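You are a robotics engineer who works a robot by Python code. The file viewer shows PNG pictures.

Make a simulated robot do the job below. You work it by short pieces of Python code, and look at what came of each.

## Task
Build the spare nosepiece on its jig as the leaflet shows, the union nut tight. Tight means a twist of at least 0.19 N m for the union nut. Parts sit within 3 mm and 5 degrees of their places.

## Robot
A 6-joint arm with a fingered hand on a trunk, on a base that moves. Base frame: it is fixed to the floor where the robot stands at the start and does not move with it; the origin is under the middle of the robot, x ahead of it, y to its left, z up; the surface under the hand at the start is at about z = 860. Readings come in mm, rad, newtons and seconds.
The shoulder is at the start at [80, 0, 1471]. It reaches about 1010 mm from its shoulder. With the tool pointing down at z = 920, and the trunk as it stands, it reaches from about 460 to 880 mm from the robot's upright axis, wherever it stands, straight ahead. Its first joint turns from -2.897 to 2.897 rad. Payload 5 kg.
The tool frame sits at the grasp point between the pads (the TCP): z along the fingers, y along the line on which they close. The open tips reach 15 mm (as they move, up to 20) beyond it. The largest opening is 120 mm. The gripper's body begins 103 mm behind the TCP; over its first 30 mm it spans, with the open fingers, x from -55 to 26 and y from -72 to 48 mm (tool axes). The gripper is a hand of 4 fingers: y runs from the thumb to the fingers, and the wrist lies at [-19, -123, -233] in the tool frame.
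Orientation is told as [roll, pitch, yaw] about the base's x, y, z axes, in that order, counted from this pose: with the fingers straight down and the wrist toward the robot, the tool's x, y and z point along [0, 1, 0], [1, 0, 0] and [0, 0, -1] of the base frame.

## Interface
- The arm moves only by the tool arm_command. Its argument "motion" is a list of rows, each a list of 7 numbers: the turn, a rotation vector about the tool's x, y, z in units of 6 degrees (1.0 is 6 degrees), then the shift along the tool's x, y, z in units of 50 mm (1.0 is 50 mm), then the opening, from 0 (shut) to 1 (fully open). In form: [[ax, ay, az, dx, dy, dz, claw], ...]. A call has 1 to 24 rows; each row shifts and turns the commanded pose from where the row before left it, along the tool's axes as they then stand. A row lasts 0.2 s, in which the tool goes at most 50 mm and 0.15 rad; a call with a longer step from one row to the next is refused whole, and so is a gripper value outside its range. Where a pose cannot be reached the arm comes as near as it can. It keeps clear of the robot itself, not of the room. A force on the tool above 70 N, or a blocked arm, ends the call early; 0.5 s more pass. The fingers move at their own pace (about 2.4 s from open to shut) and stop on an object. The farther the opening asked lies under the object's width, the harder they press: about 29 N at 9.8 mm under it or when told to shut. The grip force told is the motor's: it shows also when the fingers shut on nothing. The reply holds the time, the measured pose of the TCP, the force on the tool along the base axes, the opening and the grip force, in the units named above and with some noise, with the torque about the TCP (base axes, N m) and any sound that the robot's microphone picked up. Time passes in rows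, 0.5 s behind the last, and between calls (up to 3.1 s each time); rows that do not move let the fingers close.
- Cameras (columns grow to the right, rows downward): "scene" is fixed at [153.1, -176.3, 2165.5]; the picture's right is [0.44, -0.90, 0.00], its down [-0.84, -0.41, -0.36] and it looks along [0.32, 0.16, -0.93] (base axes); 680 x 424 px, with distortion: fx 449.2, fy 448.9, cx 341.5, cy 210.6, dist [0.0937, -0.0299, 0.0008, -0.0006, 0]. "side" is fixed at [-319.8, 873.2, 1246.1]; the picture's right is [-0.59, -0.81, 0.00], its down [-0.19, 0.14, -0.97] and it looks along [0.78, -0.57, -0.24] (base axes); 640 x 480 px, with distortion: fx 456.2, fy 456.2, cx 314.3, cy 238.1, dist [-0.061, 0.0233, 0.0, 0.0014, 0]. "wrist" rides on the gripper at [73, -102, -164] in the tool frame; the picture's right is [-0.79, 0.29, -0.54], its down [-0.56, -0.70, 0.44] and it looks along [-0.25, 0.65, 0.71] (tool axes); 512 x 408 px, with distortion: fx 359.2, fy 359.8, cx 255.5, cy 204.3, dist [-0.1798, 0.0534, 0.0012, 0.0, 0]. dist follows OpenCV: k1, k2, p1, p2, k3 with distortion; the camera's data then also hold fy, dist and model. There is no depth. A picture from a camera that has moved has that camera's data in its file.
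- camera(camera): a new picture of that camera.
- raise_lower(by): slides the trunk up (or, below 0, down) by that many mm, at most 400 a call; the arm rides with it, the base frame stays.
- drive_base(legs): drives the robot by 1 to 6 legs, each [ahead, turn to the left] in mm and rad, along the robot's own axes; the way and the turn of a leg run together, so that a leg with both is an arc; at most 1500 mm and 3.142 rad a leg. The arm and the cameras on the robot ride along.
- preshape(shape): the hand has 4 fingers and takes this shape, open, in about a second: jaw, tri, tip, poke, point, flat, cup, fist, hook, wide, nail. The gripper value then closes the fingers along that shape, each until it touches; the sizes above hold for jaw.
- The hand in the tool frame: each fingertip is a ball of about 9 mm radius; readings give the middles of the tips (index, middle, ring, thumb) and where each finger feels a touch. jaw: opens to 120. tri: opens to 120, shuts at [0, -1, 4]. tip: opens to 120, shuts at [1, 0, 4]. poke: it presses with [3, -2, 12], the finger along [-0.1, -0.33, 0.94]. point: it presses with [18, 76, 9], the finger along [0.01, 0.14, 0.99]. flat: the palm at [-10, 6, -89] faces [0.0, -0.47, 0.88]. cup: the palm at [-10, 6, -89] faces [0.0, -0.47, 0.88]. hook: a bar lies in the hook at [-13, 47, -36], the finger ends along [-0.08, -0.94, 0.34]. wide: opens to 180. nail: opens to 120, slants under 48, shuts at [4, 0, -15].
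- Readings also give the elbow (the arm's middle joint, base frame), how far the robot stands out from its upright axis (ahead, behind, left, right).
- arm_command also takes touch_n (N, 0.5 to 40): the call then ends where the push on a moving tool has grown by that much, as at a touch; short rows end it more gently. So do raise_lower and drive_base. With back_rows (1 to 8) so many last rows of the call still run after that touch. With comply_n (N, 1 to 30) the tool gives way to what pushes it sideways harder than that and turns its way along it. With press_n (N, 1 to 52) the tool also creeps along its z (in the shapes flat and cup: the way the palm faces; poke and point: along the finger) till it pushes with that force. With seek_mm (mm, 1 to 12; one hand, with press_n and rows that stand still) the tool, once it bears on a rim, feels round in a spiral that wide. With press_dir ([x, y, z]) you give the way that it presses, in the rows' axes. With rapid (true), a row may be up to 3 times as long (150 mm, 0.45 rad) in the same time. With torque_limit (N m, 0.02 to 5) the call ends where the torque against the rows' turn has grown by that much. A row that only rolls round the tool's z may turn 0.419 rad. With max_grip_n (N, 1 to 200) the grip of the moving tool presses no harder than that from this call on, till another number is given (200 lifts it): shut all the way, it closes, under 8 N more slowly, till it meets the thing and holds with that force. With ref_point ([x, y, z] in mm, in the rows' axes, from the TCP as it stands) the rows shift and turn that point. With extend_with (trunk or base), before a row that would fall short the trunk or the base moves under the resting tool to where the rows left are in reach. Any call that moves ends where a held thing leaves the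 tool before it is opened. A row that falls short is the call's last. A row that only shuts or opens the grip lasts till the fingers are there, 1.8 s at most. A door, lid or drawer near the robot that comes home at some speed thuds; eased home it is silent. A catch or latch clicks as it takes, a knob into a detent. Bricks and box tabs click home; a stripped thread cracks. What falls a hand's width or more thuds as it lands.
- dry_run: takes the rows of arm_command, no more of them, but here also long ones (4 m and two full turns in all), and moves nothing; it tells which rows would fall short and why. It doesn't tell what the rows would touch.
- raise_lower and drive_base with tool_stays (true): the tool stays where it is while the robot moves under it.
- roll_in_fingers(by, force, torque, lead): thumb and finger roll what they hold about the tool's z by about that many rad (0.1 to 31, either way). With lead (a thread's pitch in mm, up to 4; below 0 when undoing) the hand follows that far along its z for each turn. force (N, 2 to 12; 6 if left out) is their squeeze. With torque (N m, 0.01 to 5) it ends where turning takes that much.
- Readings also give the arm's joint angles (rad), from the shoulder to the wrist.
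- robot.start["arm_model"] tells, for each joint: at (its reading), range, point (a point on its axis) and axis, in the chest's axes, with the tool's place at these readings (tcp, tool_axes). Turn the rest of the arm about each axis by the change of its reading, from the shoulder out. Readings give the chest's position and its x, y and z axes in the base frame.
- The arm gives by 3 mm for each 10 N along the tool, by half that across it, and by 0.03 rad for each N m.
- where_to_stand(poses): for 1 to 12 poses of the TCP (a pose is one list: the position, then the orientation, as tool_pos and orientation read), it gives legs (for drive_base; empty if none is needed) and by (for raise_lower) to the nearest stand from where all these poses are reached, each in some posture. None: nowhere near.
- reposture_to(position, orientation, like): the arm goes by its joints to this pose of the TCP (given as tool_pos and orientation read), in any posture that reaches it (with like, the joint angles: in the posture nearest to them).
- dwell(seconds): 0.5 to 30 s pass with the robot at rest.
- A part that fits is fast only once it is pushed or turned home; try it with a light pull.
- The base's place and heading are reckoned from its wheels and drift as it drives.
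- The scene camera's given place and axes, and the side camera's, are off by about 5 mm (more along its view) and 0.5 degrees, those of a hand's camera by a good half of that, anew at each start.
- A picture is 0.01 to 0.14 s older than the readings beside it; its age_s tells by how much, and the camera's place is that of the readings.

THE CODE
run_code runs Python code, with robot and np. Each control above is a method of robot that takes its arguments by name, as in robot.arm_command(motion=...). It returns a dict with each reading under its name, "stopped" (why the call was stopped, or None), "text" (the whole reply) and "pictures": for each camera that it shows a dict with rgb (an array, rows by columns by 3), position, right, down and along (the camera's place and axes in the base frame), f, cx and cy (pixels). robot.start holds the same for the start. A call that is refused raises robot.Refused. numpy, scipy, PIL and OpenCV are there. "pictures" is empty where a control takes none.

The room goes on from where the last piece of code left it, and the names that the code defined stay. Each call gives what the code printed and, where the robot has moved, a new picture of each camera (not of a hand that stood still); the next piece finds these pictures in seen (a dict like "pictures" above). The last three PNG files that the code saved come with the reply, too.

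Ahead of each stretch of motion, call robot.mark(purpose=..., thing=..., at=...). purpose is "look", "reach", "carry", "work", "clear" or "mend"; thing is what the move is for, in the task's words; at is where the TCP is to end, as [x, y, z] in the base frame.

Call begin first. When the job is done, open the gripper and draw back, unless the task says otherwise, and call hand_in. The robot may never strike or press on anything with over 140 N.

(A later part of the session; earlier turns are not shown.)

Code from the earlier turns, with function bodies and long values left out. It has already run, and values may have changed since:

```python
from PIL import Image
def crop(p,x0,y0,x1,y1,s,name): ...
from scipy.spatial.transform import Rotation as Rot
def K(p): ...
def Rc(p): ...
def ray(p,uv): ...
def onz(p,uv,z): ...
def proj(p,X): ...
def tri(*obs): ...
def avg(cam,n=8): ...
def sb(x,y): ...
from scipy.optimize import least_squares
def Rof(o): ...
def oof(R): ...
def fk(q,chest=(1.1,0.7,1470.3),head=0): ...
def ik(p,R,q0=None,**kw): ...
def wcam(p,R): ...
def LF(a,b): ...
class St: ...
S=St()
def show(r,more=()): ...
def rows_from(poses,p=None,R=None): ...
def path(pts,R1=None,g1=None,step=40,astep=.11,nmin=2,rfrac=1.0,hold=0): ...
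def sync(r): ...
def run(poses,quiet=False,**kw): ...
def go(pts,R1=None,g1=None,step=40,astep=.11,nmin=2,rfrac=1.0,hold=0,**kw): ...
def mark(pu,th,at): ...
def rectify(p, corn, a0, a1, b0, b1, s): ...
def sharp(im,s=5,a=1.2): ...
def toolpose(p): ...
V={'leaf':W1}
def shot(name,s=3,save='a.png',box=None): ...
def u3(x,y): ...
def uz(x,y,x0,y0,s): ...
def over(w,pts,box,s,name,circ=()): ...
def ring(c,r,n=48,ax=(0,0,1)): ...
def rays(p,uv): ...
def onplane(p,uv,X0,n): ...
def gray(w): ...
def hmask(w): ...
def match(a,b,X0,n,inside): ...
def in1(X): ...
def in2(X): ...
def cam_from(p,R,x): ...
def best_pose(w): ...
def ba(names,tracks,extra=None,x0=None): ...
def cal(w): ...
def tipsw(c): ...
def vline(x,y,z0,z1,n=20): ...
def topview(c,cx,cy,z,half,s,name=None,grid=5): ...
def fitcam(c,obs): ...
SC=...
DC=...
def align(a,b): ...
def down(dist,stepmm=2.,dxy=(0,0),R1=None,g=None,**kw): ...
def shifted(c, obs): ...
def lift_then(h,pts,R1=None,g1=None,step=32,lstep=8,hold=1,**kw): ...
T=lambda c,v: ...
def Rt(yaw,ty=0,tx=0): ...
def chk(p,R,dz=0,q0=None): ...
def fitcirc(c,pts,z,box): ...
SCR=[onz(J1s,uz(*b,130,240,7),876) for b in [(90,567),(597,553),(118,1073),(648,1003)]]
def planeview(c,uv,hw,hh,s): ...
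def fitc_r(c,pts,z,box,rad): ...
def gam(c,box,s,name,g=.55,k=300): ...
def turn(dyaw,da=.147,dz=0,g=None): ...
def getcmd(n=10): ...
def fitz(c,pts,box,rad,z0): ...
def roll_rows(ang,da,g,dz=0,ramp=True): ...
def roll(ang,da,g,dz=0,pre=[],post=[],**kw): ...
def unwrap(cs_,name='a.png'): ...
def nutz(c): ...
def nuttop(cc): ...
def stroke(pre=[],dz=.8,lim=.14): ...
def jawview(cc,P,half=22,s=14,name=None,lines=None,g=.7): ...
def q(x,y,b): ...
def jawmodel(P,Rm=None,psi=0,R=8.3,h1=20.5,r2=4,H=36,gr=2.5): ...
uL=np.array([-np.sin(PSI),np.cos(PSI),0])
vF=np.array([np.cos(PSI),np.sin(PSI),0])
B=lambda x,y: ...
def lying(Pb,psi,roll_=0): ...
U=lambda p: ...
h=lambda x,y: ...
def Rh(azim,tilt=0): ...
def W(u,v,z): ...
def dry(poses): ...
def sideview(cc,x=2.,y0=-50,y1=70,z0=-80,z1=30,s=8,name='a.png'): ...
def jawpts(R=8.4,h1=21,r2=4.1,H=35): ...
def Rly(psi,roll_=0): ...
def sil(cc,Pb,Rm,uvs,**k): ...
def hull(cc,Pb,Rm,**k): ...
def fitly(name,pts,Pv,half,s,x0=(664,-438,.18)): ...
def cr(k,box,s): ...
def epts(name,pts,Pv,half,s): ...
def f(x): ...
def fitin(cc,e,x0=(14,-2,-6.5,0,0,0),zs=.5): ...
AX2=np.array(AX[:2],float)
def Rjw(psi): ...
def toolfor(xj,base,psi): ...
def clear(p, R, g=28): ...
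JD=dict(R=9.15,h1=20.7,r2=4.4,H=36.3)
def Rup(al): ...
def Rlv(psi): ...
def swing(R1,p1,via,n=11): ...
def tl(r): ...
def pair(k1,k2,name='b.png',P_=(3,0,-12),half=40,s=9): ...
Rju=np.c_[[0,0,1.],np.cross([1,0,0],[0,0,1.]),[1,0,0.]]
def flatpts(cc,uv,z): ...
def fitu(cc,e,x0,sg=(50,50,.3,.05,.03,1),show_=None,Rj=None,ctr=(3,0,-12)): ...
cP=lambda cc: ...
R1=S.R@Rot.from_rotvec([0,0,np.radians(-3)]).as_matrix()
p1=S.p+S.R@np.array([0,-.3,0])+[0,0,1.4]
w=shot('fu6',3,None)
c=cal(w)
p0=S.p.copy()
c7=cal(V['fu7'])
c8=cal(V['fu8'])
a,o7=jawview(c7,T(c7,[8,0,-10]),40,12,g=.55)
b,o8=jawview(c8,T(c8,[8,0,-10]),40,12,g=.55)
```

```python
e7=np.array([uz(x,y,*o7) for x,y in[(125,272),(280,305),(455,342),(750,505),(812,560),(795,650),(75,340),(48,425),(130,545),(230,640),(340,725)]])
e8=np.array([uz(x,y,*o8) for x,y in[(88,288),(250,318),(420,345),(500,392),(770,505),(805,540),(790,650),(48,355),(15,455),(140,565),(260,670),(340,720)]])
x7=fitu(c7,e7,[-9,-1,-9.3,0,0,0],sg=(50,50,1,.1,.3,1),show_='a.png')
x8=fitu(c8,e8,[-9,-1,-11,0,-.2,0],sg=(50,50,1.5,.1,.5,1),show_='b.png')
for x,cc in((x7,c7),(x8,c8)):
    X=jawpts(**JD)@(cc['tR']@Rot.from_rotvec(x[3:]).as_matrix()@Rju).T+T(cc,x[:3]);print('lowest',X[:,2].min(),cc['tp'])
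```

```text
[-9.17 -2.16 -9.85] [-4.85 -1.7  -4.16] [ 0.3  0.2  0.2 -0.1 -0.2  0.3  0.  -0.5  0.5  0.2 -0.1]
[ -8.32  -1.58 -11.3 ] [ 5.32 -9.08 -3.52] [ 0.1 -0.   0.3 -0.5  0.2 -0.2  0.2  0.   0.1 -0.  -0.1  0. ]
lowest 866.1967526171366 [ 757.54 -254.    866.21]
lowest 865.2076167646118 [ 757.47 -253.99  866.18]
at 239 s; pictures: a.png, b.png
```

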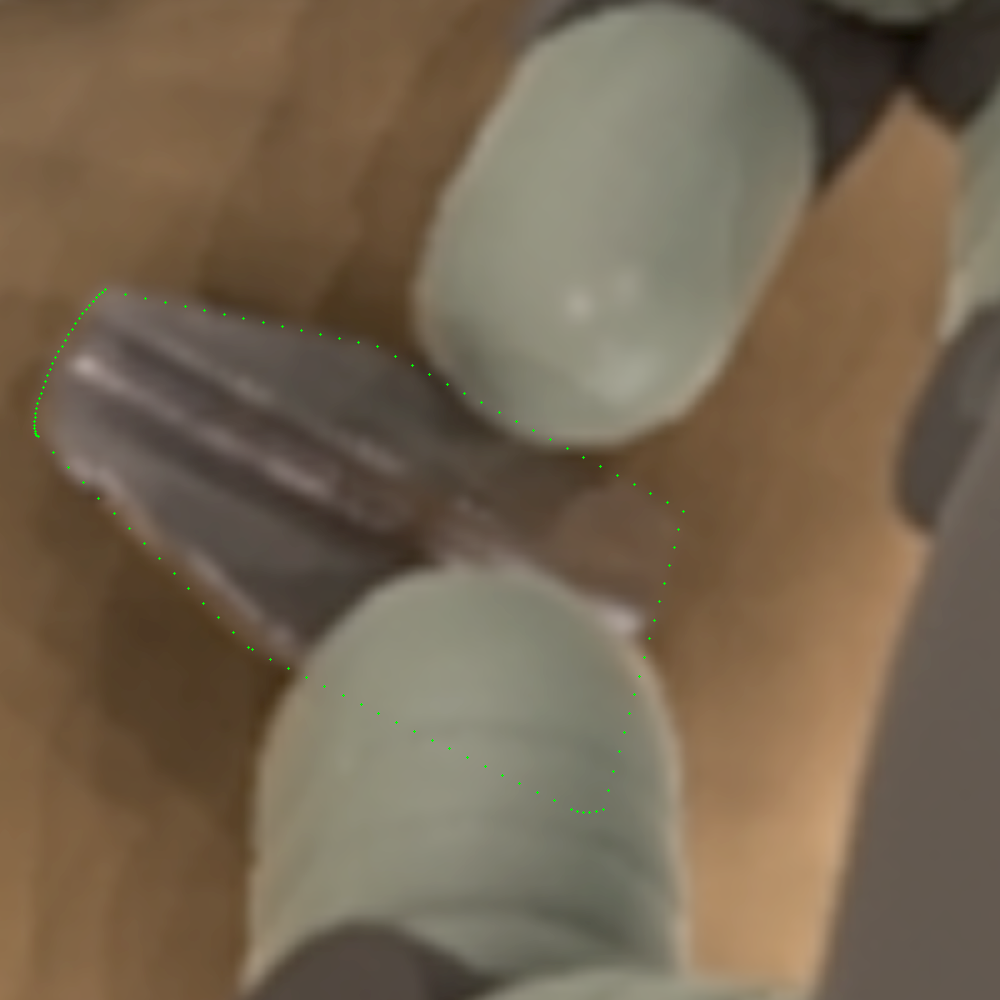

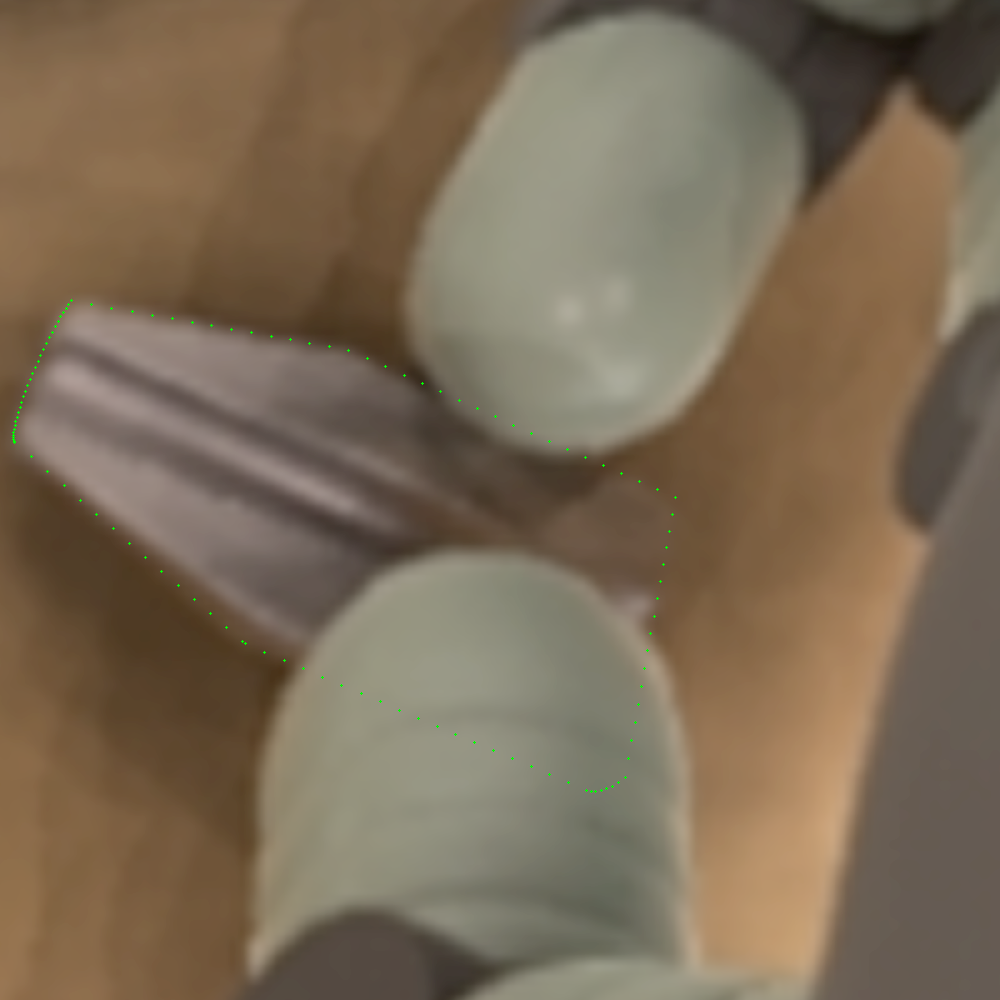

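```python
for i in range(4):
    r=robot.dwell(seconds=3);S.r=r;print(tl(r))
    if 'touch' not in r: break
shot('fu9',3,None);pair('fu8','fu9',P_=(8,0,-10))
```

```text
['t: 241.7', 'finger_gap: 8.2', 'grasp_force: 5.0', 'fingertips: [[6.3, 9.8, -14.6], [-10.6, -3.1, -66.5], [-33.5, -5.8, -76.3], [3.7, -18.8, -16.1]]', 'touch: [[1.5, 4.0, -7.7], -, -, [3.9, -13.5, -6.2]]']
['t: 244.7', 'finger_gap: 8.1', 'grasp_force: 4.6', 'fingertips: [[5.4, 12.4, -14.8], [-10.6, -3.1, -66.5], [-33.5, -5.8, -76.3], [2.5, -17.2, -17.4]]', 'touch: [[0.3, 4.5, -7.0], -, -, [4.2, -12.5, -8.3]]']
['t: 247.7', 'finger_gap: 8.1', 'grasp_force: 5.0', 'fingertips: [[5.4, 12.4, -14.8], [-10.6, -3.1, -66.5], [-33.5, -5.8, -76.3], [2.5, -17.2, -17.4]]', 'touch: [[0.1, 4.8, -6.6], -, -, [4.1, -12.3, -8.1]]']
['t: 250.7', 'finger_gap: 7.8', 'grasp_force: 4.9', 'fingertips: [[4.8, 10.8, -14.2], [-10.6, -3.1, -66.5], [-33.5, -5.8, -76.3], [2.4, -18.2, -15.5]]', 'touch: [[-0.1, 5.7, -6.9], -, -, [4.3, -12.0, -7.5]]']
at 251 s; pictures: scene, wrist, side, b.png
```

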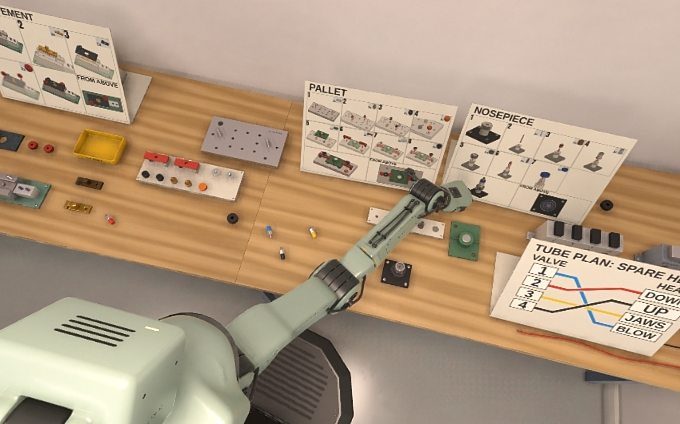

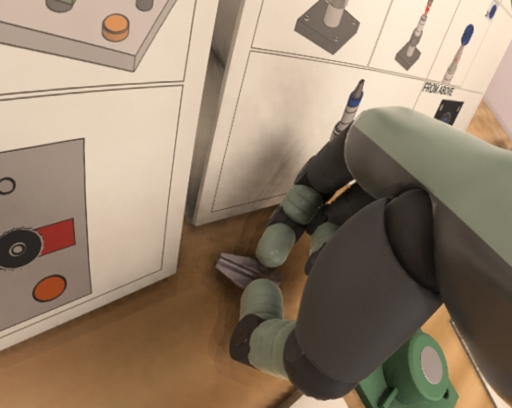

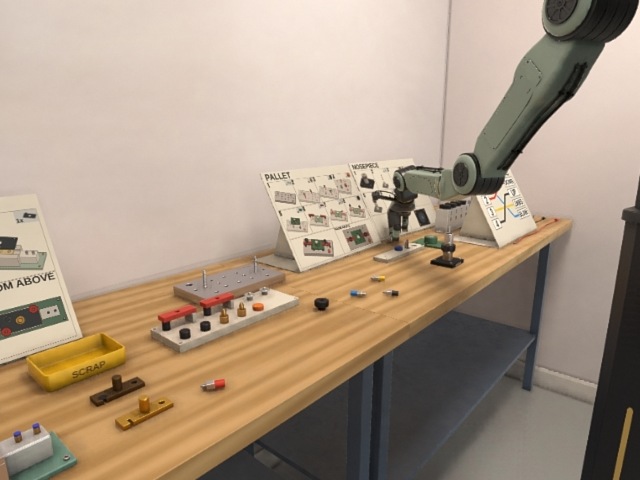

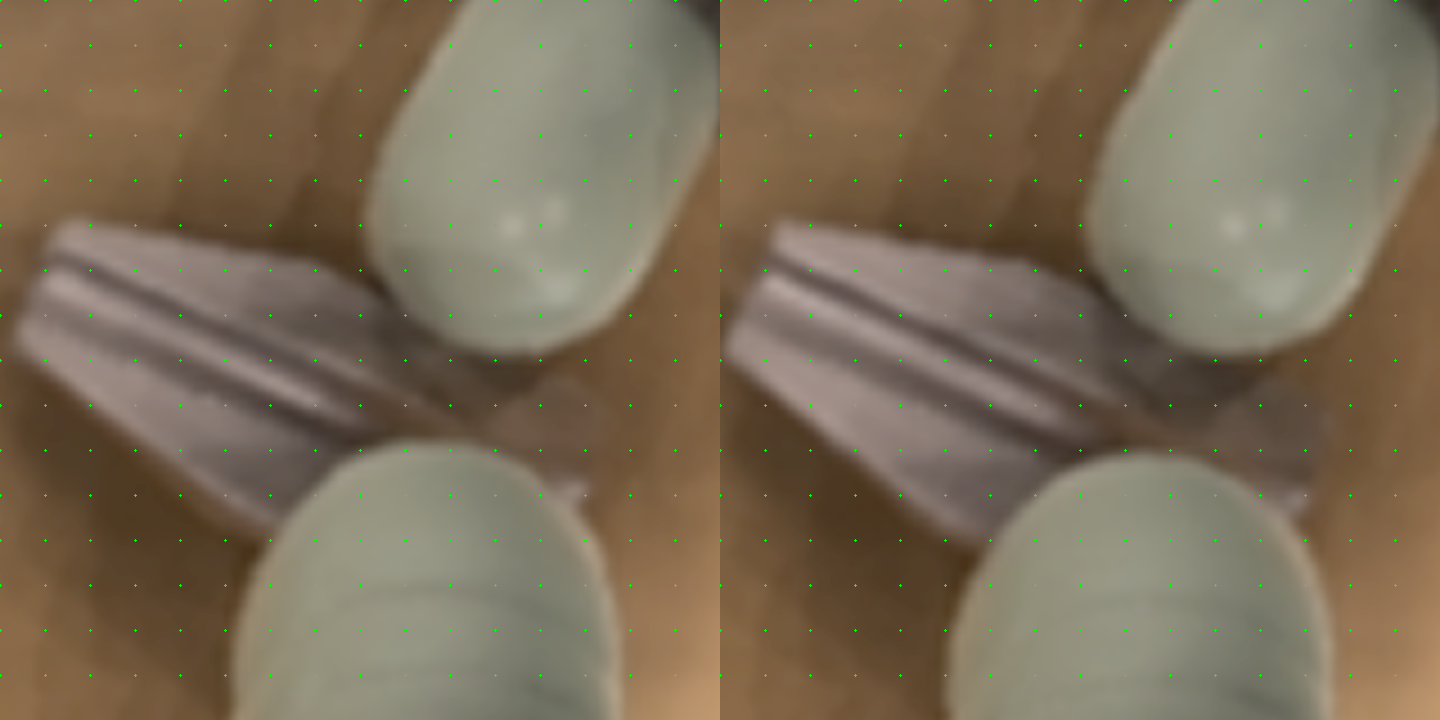

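```python
c9=cal(V['fu9'])
xj=np.array([-8.3,-1.8,-11.3,np.radians(3),np.radians(-10),np.radians(-3.5)])
def hand(psi,pitch=0,skew=np.radians(-3.5)):
    return Rlv(psi)@Rot.from_rotvec([0,pitch,0]).as_matrix()@Rot.from_rotvec([0,0,-skew]).as_matrix()
for ps_ in(95,100,103):
  for dz in(-60,-90):
    R_=hand(np.radians(ps_));p_=np.r_[AX2,946]-R_@xj[:3];print(ps_,dz,chk(p_,R_,dz,[.95,.5,0,.7,1.4,-1.9,-.5]))
RH=hand(np.radians(100));pH=np.r_[AX2,1032]+uL*3-RH@xj[:3]
print(RH.round(2),pH)
ps=path([S.p+[-6,0,45],W(600,-385,960),W(490,-325,1035),pH],RH,step=24,astep=.11,rfrac=1)
print(len(ps));q=S.r['joint angles']
for p_,R_,g_ in ps[::2]+ps[-1:]:
    q,e_=ik(p_,R_,q,chest=(1.1,.7,1460.3));print(U(p_),'wr',U(p_+R_@[-19,-123,-233]),'lit',U(p_+R_@[-60,20,-45]),np.round(q,2),round(e_,3))
dry(ps[1::2]+[ps[-1]])
```

```text
95 -60 q=[ 0.95  0.46  0.    0.86  1.43 -1.94 -0.23] e=0.000 elbow=[ 206. -176. 1063.] wrist=[ 391. -437.  942.]
95 -90 q=[ 0.95  0.43  0.    1.01  1.48 -1.96 -0.11] e=0.000 elbow=[ 199. -167. 1026.] wrist=[ 391. -437.  942.]
100 -60 q=[ 0.93  0.54  0.    0.73  1.38 -2.   -0.3 ] e=0.000 elbow=[ 225. -194. 1081.] wrist=[ 412. -445.  942.]
100 -90 q=[ 0.93  0.49  0.    0.91  1.45 -2.01 -0.16] e=0.014 elbow=[ 214. -180. 1038.] wrist=[ 410. -443.  942.]
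103 -60 q=[ 0.92  0.58  0.    0.65  1.36 -2.01 -0.35] e=0.028 elbow=[ 236. -203. 1091.] wrist=[ 422. -447.  941.]
103 -90 q=[ 0.92  0.5   0.    0.89  1.44 -2.01 -0.17] e=0.060 elbow=[ 219. -181. 1041.] wrist=[ 416. -443.  942.]
[[ 0.06  0.98 -0.17]
 [ 0.01  0.17  0.98]
 [ 1.   -0.06  0.  ]] [ 492.43 -191.15 1040.17]
20
(680.1, -418.2, 867.6) wr (588.5, -334.1, 1100.7) lit (644.1, -470.9, 911.8) [ 0.33  0.6   0.    0.96 -0.25 -0.96  0.45] 0.0
(676.6, -417.3, 889.5) wr (571.3, -359.2, 1124.7) lit (641.1, -475.3, 926.8) [ 0.38  0.59  0.    1.05 -0.08 -1.03  0.33] 0.0
(655.1, -408.6, 921.2) wr (527.8, -398.8, 1152.5) lit (621.6, -474.3, 945.2) [ 0.48  0.55  0.    1.18  0.2  -1.18  0.17] 0.0
(622.9, -394.6, 944.5) wr (477.2, -435.6, 1161.0) lit (593.4, -465.8, 953.5) [ 0.58  0.52  0.    1.26  0.45 -1.33  0.06] 0.0
(590.5, -379.0, 966.5) wr (431.9, -468.4, 1157.9) lit (566.6, -452.5, 960.2) [ 0.68  0.51  0.    1.27  0.68 -1.46 -0.01] 0.0
(558.5, -362.3, 988.3) wr (393.4, -495.7, 1145.5) lit (541.5, -435.0, 967.1) [ 0.76  0.5   0.    1.24  0.89 -1.59 -0.06] 0.0
(526.5, -344.9, 1009.6) wr (361.4, -515.7, 1125.1) lit (517.6, -413.6, 974.6) [ 0.83  0.5   0.    1.19  1.07 -1.72 -0.08] 0.0
(493.1, -327.0, 1028.1) wr (334.5, -527.0, 1096.2) lit (493.0, -388.7, 981.1) [ 0.88  0.5   0.    1.11  1.24 -1.84 -0.1 ] 0.0
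(458.8, -309.2, 1037.9) wr (312.1, -528.0, 1057.7) lit (467.2, -361.8, 981.4) [ 0.91  0.49  0.    1.02  1.38 -1.95 -0.12] 0.0
(439.1, -299.2, 1039.9) wr (301.4, -524.5, 1032.4) lit (452.3, -345.9, 979.3) [ 0.93  0.48  0.    0.96  1.45 -2.01 -0.13] 0.004
(436.3, -297.8, 1040.2) wr (299.9, -523.7, 1028.7) lit (450.1, -343.6, 979.1) [ 0.93  0.47  0.    0.96  1.46 -2.01 -0.13] 0.016
every row is in reach
fingertips at the last pose, as now bent (base frame): [[506.0, -203.0, 1045.0], [499.0, -258.0, 1030.0], [498.0, -267.0, 1008.0], [478.0, -210.0, 1045.0]]
at 251 s; pictures: scene, wrist, side
```

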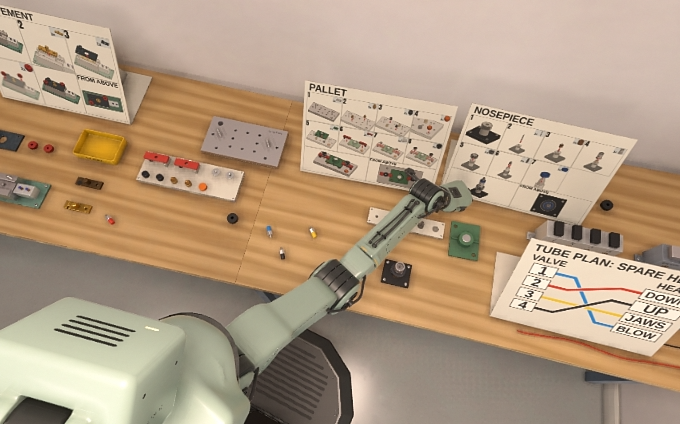

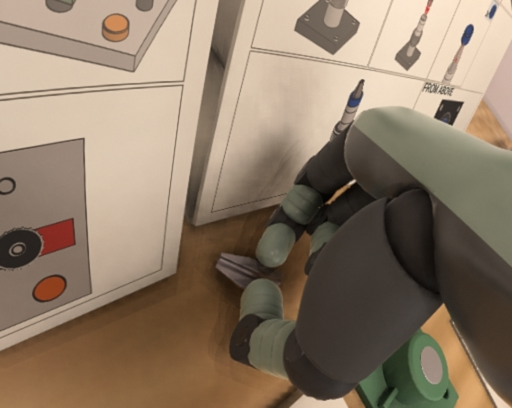

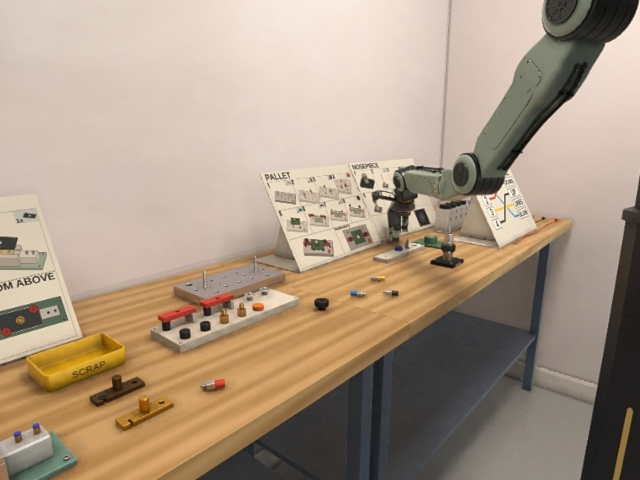

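```python
RH=hand(np.radians(94));pH=np.r_[AX2,1030]+uL*3-RH@xj[:3]
mark('carry','left jaw',pH-[0,0,50])
ps=path([S.p+[-6,0,45],W(600,-385,960),W(490,-325,1033),pH],RH,step=20,astep=.11,rfrac=1)
print(len(ps));assert len(ps)<=24
r=run(ps)
if not r['stopped']:
    r=robot.raise_lower(by=-50);S.r=r;show(r);S.p=S.p-[0,0,50]
w=shot('lv2',3,'a.png');c=cal(w);print(c['tp'],S.p)
```

```text
22
stopped=None; t=255.4; tool_pos=[495.3, -190.5, 1037.9]; orientation=[1.573, 0.058, 0.064]; contact_force=[-0.8, -0.9, -0.3]; moment=[-0.01, 0.02, -0.01]; finger_gap=6.6; grasp_force=5.2; fingertips=[[4.8, 12.8, -14.4], [-10.6, -3.1, -66.5], [-33.5, -5.8, -76.3], [2.4, -18.2, -15.5]]
   | touch: [[-0.1, 5.2, -6.0], -, -, [-0.1, -10.8, -6.5]]
   | joints allow a turn about the tool's z of: [0.524, -0.349]
   cmd [ 493.63 -191.24 1038.17] [1.571, 0.061, 0.07]
stopped=None; t=256.6; tool_pos=[495.6, -190.0, 989.6]; orientation=[1.572, 0.059, 0.065]; contact_force=[-0.2, 0.5, -0.6]; moment=[0.05, -0.01, -0.03]; finger_gap=6.6; grasp_force=4.8; fingertips=[[4.8, 12.8, -14.4], [-10.6, -3.1, -66.5], [-33.5, -5.8, -76.3], [2.4, -18.2, -15.5]]
   | touch: [[0.0, 5.5, -6.3], -, -, [-0.1, -10.6, -7.2]]
[ 494.26 -190.25  989.36] [ 493.63 -191.24  988.17]
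at 257 s; pictures: scene, wrist, side, a.png
```

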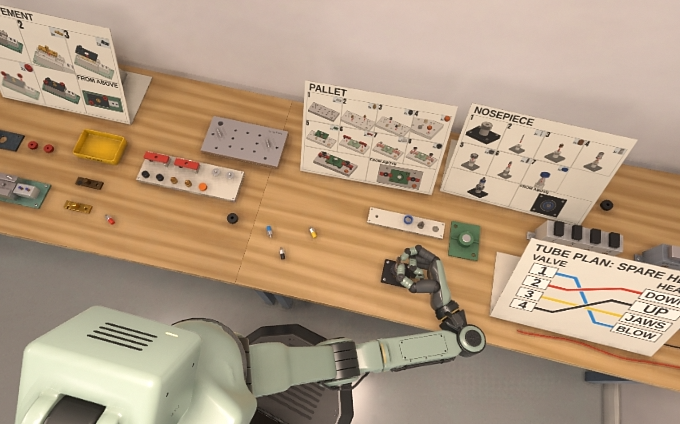

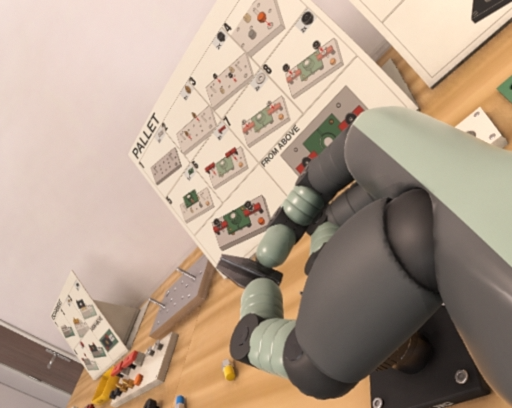

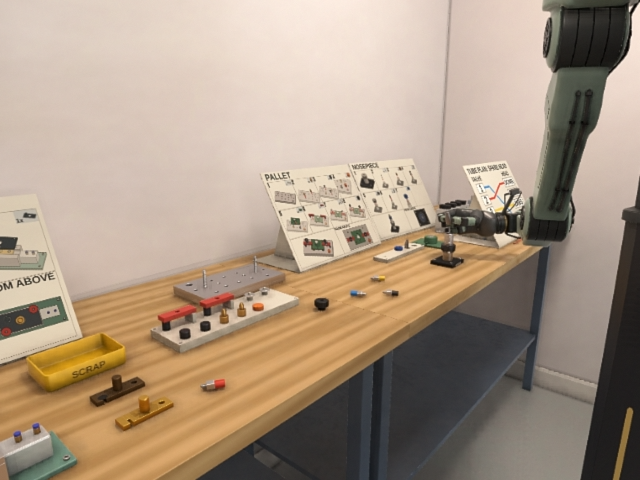

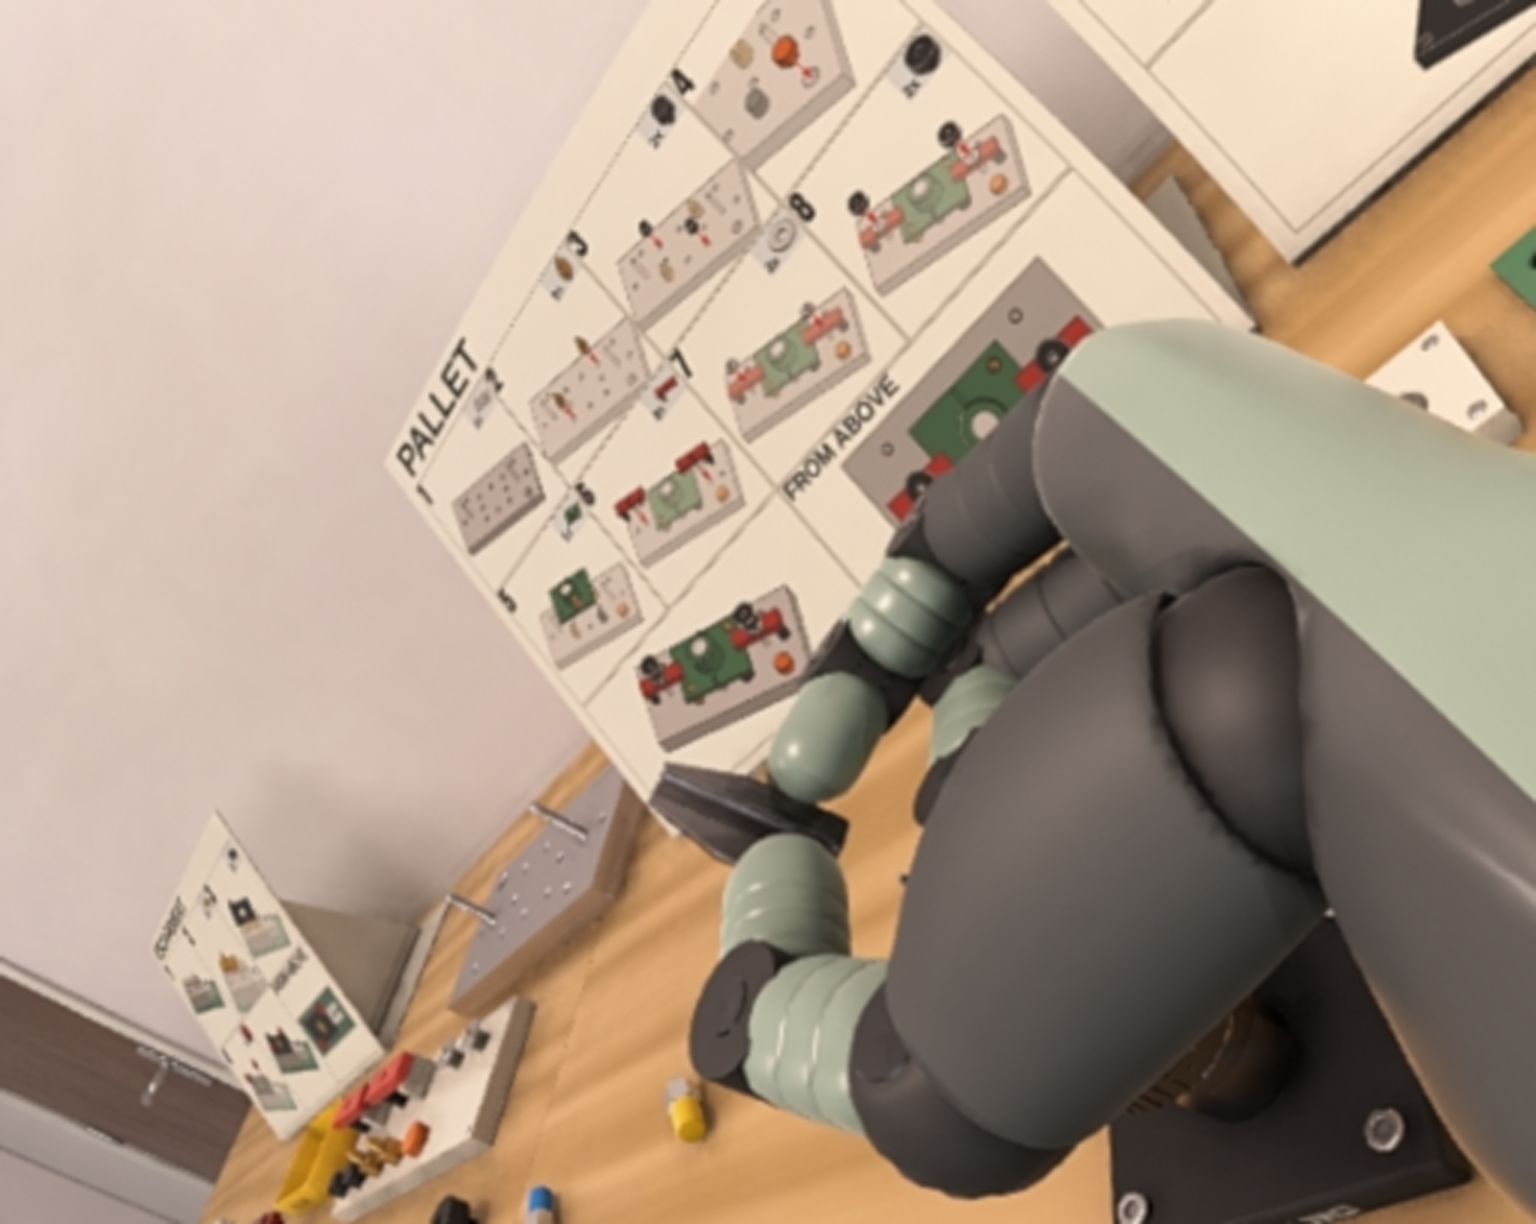

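```python
SC['rgb']=avg('scene',24)['rgb'];DC['rgb']=avg('side',24)['rgb']
print(np.array(SCR))
BT=np.r_[AX2,971.]
a,o=jawview(c,T(c,[2,-2,-10]),50,10,g=.55,lines=[np.array([BT,BT-[0,0,5]])]);Image.fromarray(a).save('a.png');print(o)
Pm=np.r_[AX2,985.]
def jl(cc,x): return hull(cc,T(c,x[:3]),c['tR']@Rot.from_rotvec(x[3:]).as_matrix()@Rju,**JD)
a,od=jawview(DC,Pm,22,20,g=.9);b,_=jawview(DC,Pm,22,20,g=.9,lines=[jl(DC,xj),ring(AX2[0],AX2[1],952.5,13.15) if False else np.array([BT])])
Image.fromarray(np.hstack([a,b])).save('b.png');print(od)
a,os_=jawview(SC,Pm,18,20,g=.9);b,_=jawview(SC,Pm,18,20,g=.9,lines=[jl(SC,xj),np.array([BT])]);Image.fromarray(np.hstack([a,b])).save('c.png')
print([proj(c,X).round(1) for X in SCR])
```

```text
[[ 511.09 -169.41  876.  ]
 [ 525.1  -229.88  876.  ]
 [ 460.33 -181.4   876.  ]
 [ 474.52 -241.57  876.  ]]
(213, 227, 10)
(428, 200, 20)
[array([370.2, 332.9]), array([440.6, 298.9]), array([374.4, 401.9]), array([457.5, 375. ])]
at 257 s; pictures: a.png, b.png, c.png
```

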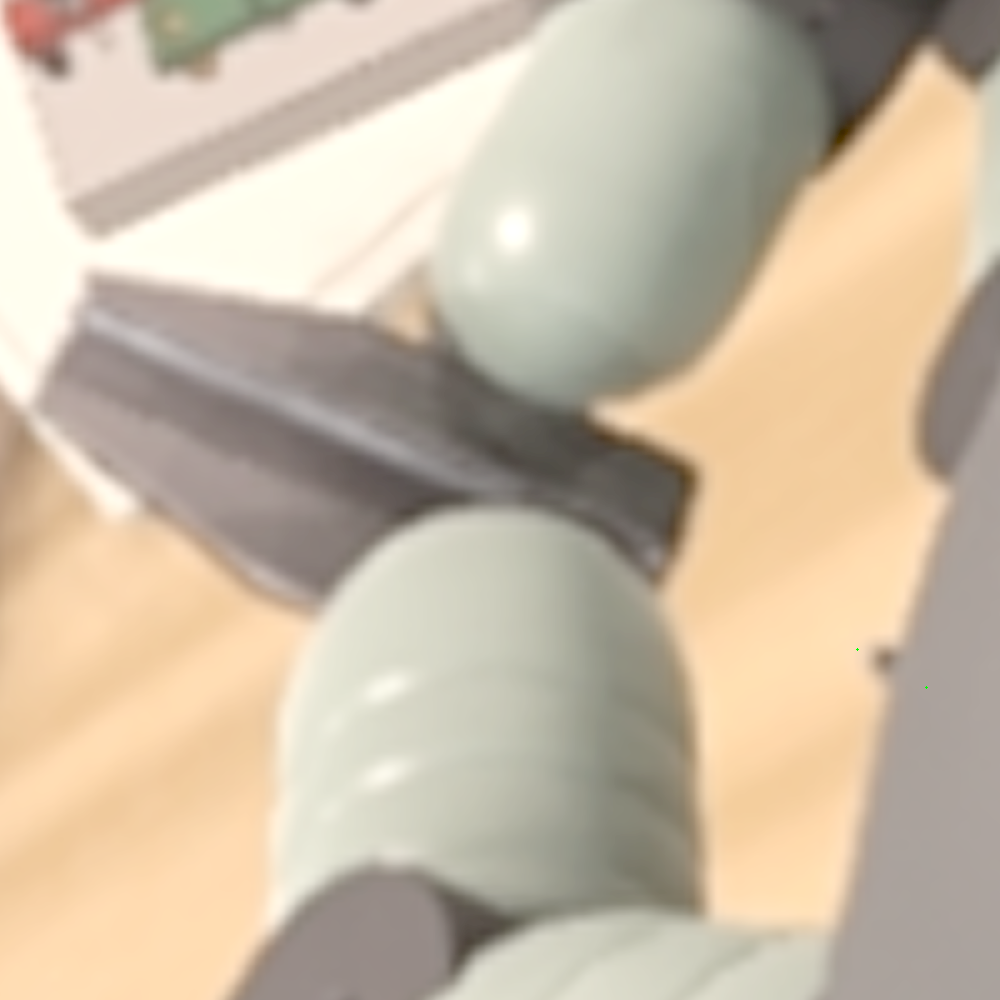

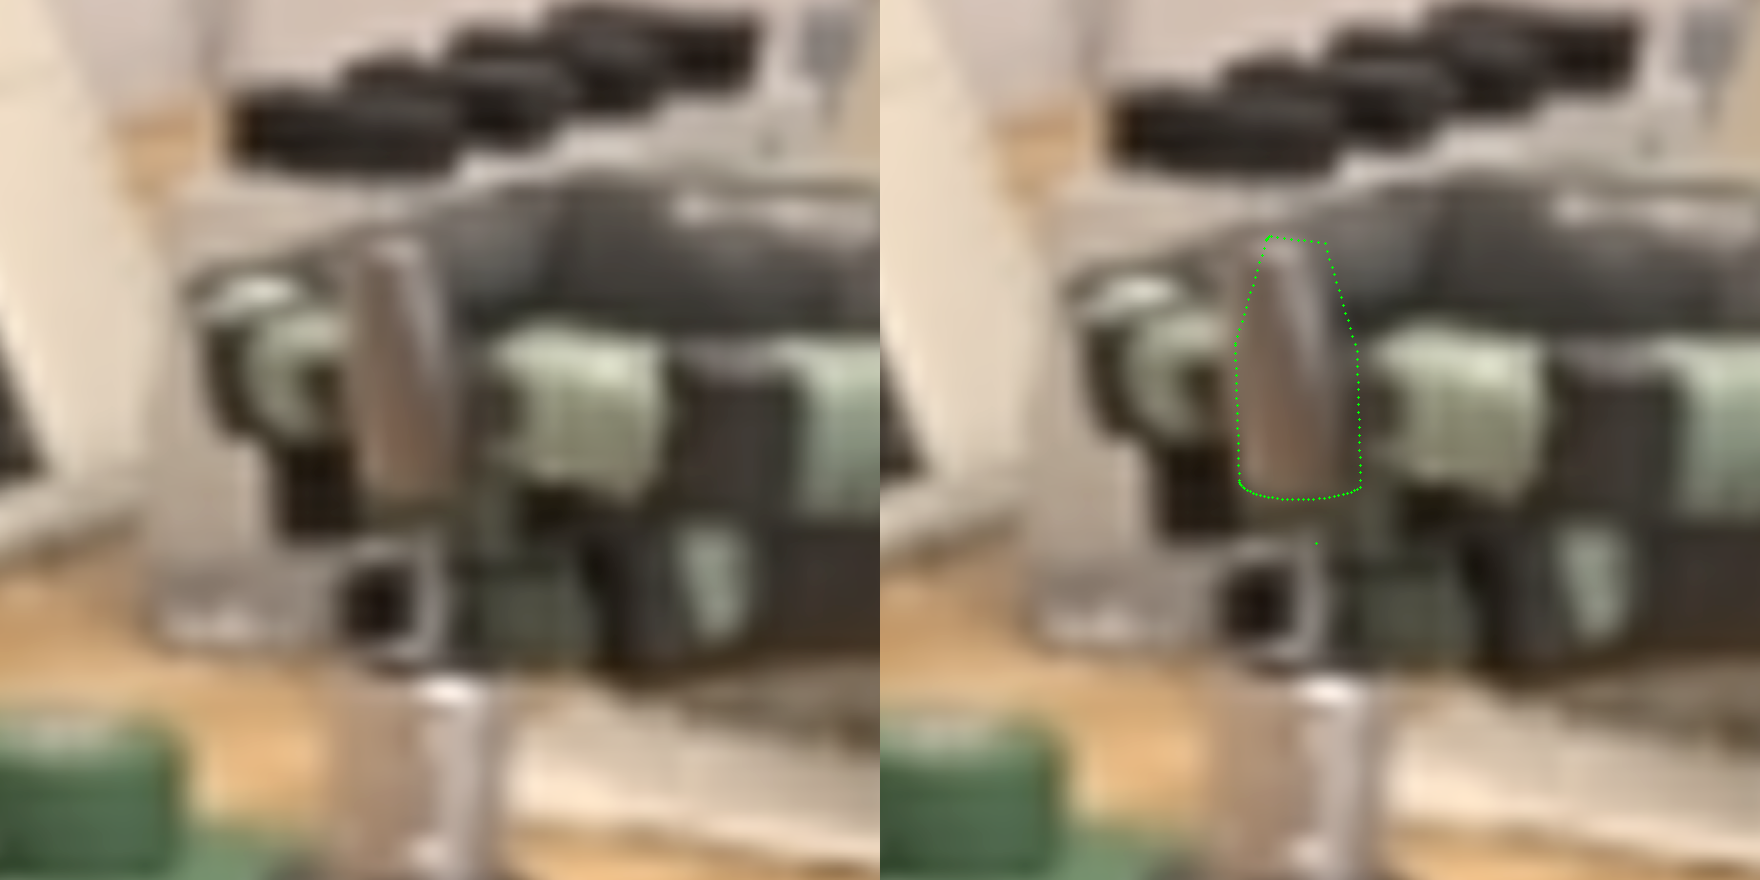

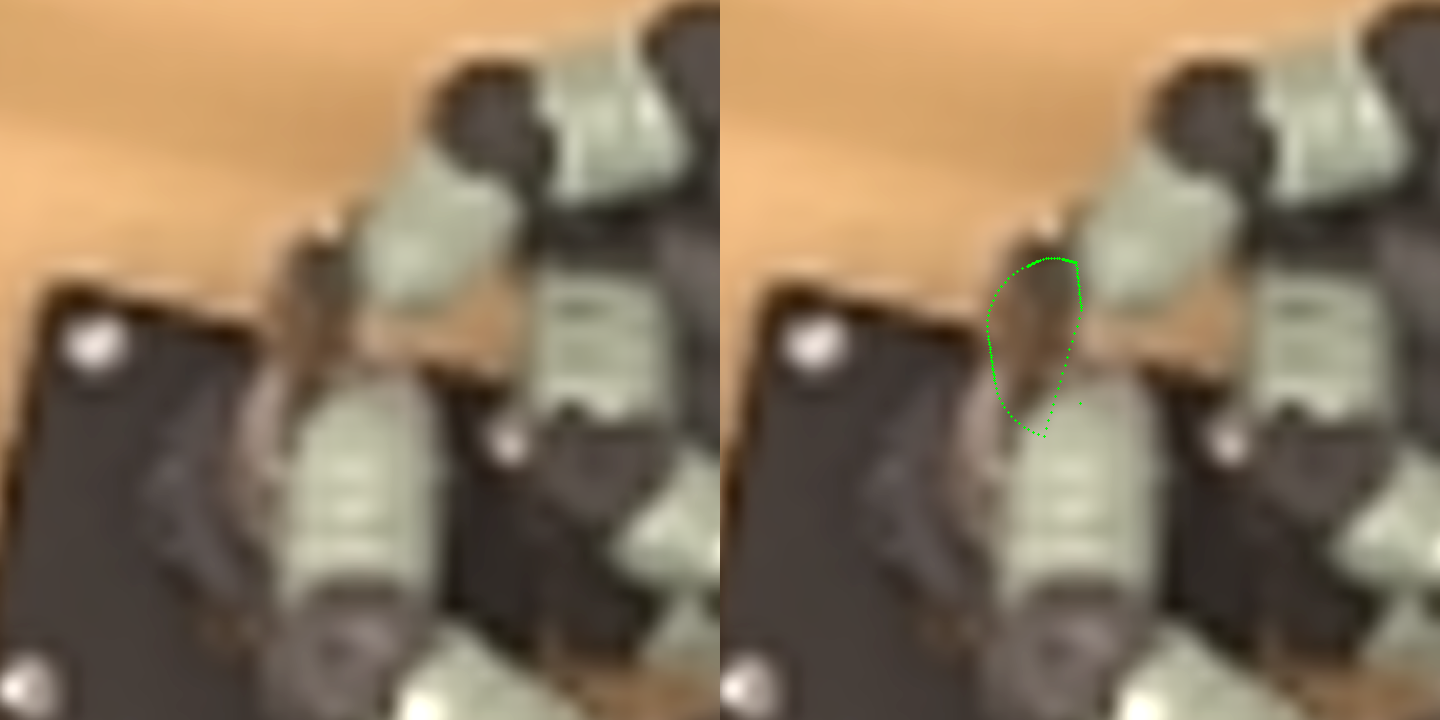

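```python
c=cal(V['lv2'])
crop(c,360,355,480,408,10,'c.png')
SCRa=np.array(SCR)
cs=shifted(c,[(SCRa[2],u3(1133,1208)),(SCRa[3],u3(1384,1130)),(BT,uz(868,655,*o))])
print(cs['tp'])
e=np.array([uz(x,y,*o) for x,y in[(88,272),(230,292),(375,315),(425,345),(600,420),(698,468),(685,520),(668,580),(60,345),(33,412),(140,502),(255,590),(315,612)]])
xa=fitu(cs,e,[-8.3,-1.8,-11.3,0,-.2,0],sg=(50,50,1.5,.15,.5,1),show_='a.png')
def rep(cc,x):
    Rw=cc['tR']@Rot.from_rotvec(x[3:]).as_matrix()@Rju;b_=T(cc,x[:3]);d=b_-np.r_[AX2,0]
    print('base du,dv,z',(d@vF).round(1),(d@uL).round(1),b_[2].round(1),'axis tilt u,v',np.degrees([Rw[:,2]@vF,Rw[:,2]@uL]).round(1),'az',np.degrees(np.arctan2(Rw[1,0],Rw[0,0])).round(1));return b_,Rw
b_,Rw=rep(cs,xa)
# contact points in the jaw's frame
for t_ in([0,5.4,-6.2],[0,-10.7,-6.9]): print(Rw.T@(T(cs,t_)-b_))
a,_=jawview(DC,Pm,18,20,g=.9,lines=[hull(DC,b_,Rw,**JD),np.array([BT])]);b,_=jawview(SC,Pm,18,20,g=.9,lines=[hull(SC,b_,Rw,**JD),np.array([BT]),SCRa]);Image.fromarray(np.hstack([a,b])).save('b.png')
```

```text
shift [ 0.74  2.05 -0.05] [-0.8  0.7 -0.3 -0.3  0.8 -0.2]
[ 495.   -188.21  989.31]
[-9.29 -0.38 -9.43] [  7.03 -17.26   0.37] [-0.   0.3  0.5 -0.3 -0.5  0.   0.  -0.2 -0.4  0.4  0.4 -0.1 -0.6]
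base du,dv,z 3.6 7.3 980.0 axis tilt u,v [ 5.4 16.2] az 102.0
[-0.39 -5.89  9.76]
[ 0.91 10.17  9.74]
at 257 s; pictures: c.png, a.png, b.png
```

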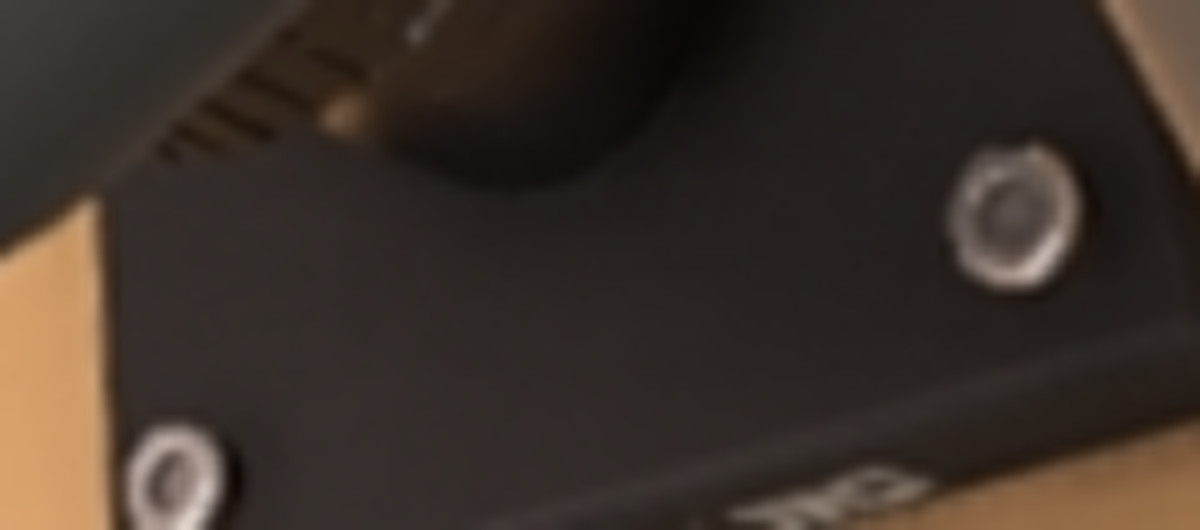

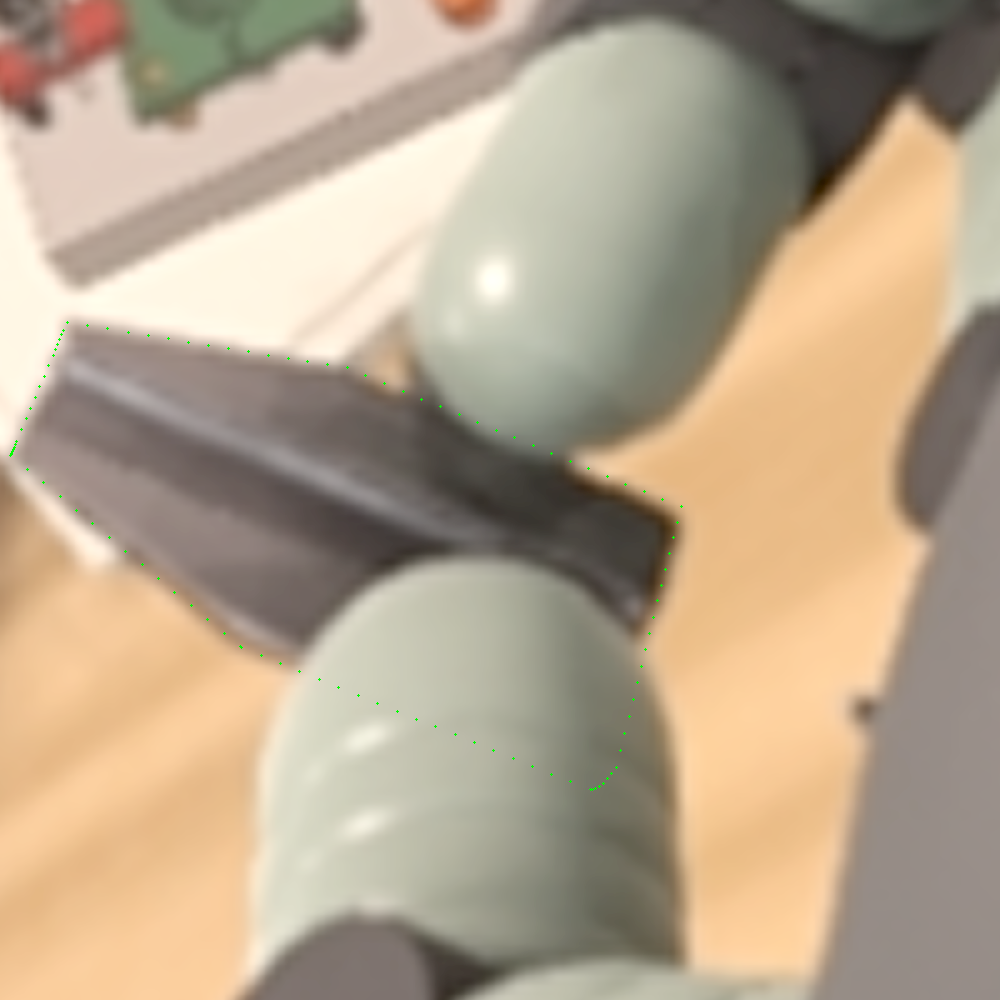

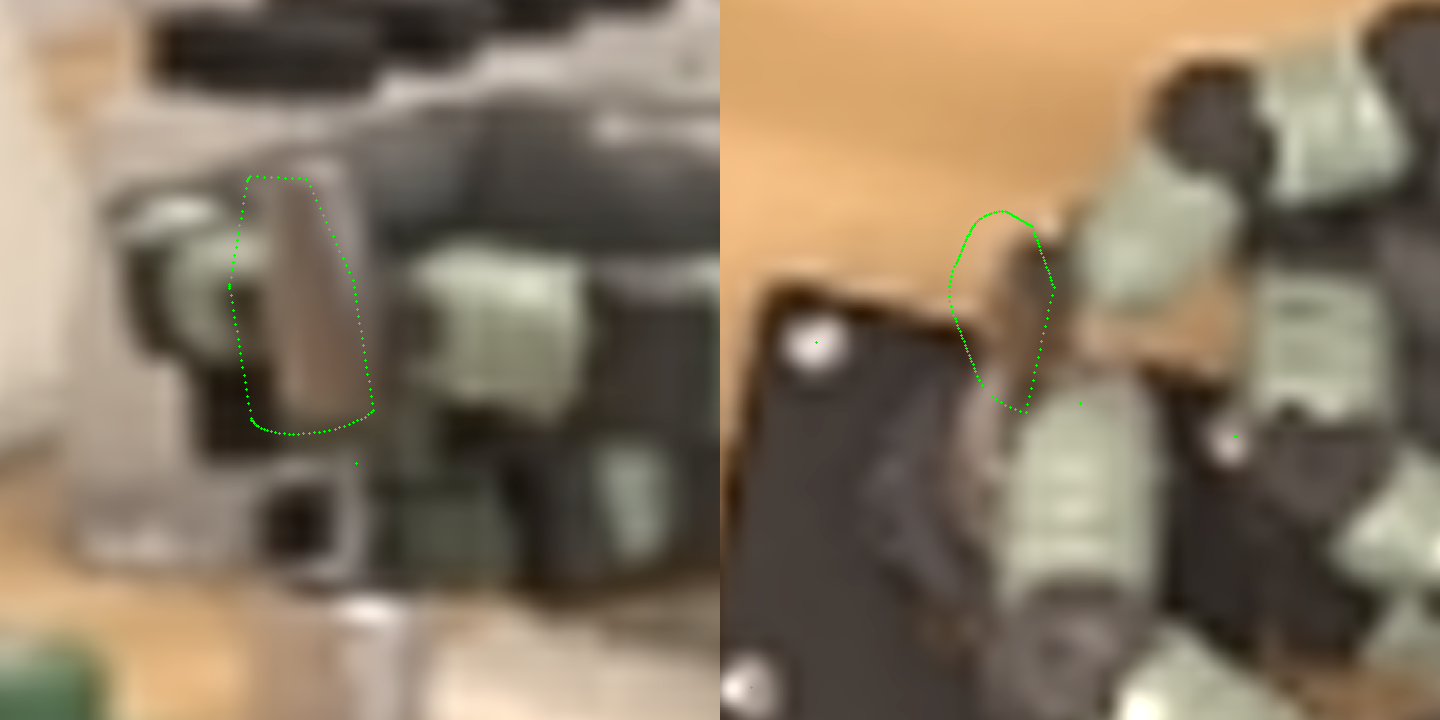

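```python
def movecam(cc,x):
    Rr=Rot.from_rotvec(x[3:6]).as_matrix();d=dict(cc);piv=cc['tp']
    d['position']=piv+Rr@(np.array(cc['position'])-piv)+x[:3]
    for k in('right','down','along'): d[k]=Rr@np.array(cc[k])
    d['tp']=piv+x[:3];d['tR']=Rr@cc['tR'];return d
eD=np.array([uz(x,y,*od) for x,y in[(355,262),(343,340),(352,420),(362,485),(428,252),(452,320),(466,400),(464,475),(395,238),(410,502)]])
eS=np.array([uz(x,y,*os_) for x,y in[(265,330),(278,380),(283,262),(320,225),(355,290),(345,355)]])
obsW=[(SCRa[2],uz(175,485,360,355,10)),(SCRa[3],uz(1012,215,360,355,10)),(BT,uz(868,655,*o))]
def joint(c,e,eD,eS,obsW,x0,tch):
    def f(x):
        cc=movecam(c,x[6:]);b_=T(cc,x[:3]);Rw=cc['tR']@Rot.from_rotvec(x[3:6]).as_matrix()@Rju
        tj=[Rw.T@(T(cc,t_)-b_) for t_ in tch]
        return np.r_[sil(cc,b_,Rw,e,**JD)/.4,sil(DC,b_,Rw,eD,**JD)/.4 if len(eD) else [],sil(SC,b_,Rw,eS,**JD)/.5 if len(eS) else [],np.ravel([(proj(cc,X)-uv)/.6 for X,uv in obsW]),x[6:9]/1.,x[9:]/.007,[(t[0]-2)/1.2 for t in tj],(tj[0][1]+tj[1][1])/2/1.2]
    s=least_squares(f,np.r_[x0,np.zeros(6)]);x=s.x;cc=movecam(c,x[6:]);print(x[:3],np.degrees(x[3:6]),x[6:9],np.degrees(x[9:]),s.fun.round(1))
    print('sd',np.sqrt(np.diag(np.linalg.inv(s.jac.T@s.jac)))[:6]*[1,1,1,57,57,57]);return x[:6],cc
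xa,cs=joint(c,e,eD,eS,obsW,xj,[[0,5.4,-6.2],[0,-10.7,-6.9]])
b_,Rw=rep(cs,xa)
a,_=jawview(DC,Pm,18,20,g=.9,lines=[hull(DC,b_,Rw,**JD),np.array([BT])]);b,_=jawview(SC,Pm,18,20,g=.9,lines=[hull(SC,b_,Rw,**JD),np.array([BT]),SCRa]);Image.fromarray(np.hstack([a,b])).save('b.png')
Image.fromarray(jawview(cs,T(cs,[2,-2,-10]),50,10,g=.55,lines=[hull(cs,b_,Rw,**JD),np.array([BT])])[0]).save('a.png')
```

```text
[ -8.54  -1.35 -11.16] [  8.94 -16.2   -0.15] [0.24 0.04 1.14] [ 0.65 -0.11 -0.03] [-0.5  0.5  1.4 -0.7 -1.3 -0.  -0.4 -1.4 -2.3  0.7  0.9 -0.5 -1.7  0.  -0.4 -0.6 -0.5  0.5 -0.  -0.4 -1.2  0.4  0.5 -0.6 -0.2 -0.7  1.   0.4 -0.
 -0.   0.1 -1.  -0.4  0.6  0.8  0.2  0.   1.1  1.6 -0.3 -0.1 -0.6  0.9  0.6]
sd [0.34 0.38 0.57 1.64 1.52 1.1 ]
base du,dv,z 1.5 4.0 981.9 axis tilt u,v [ 4.3 14.7] az 103.7
at 257 s; pictures: b.png, a.png
```

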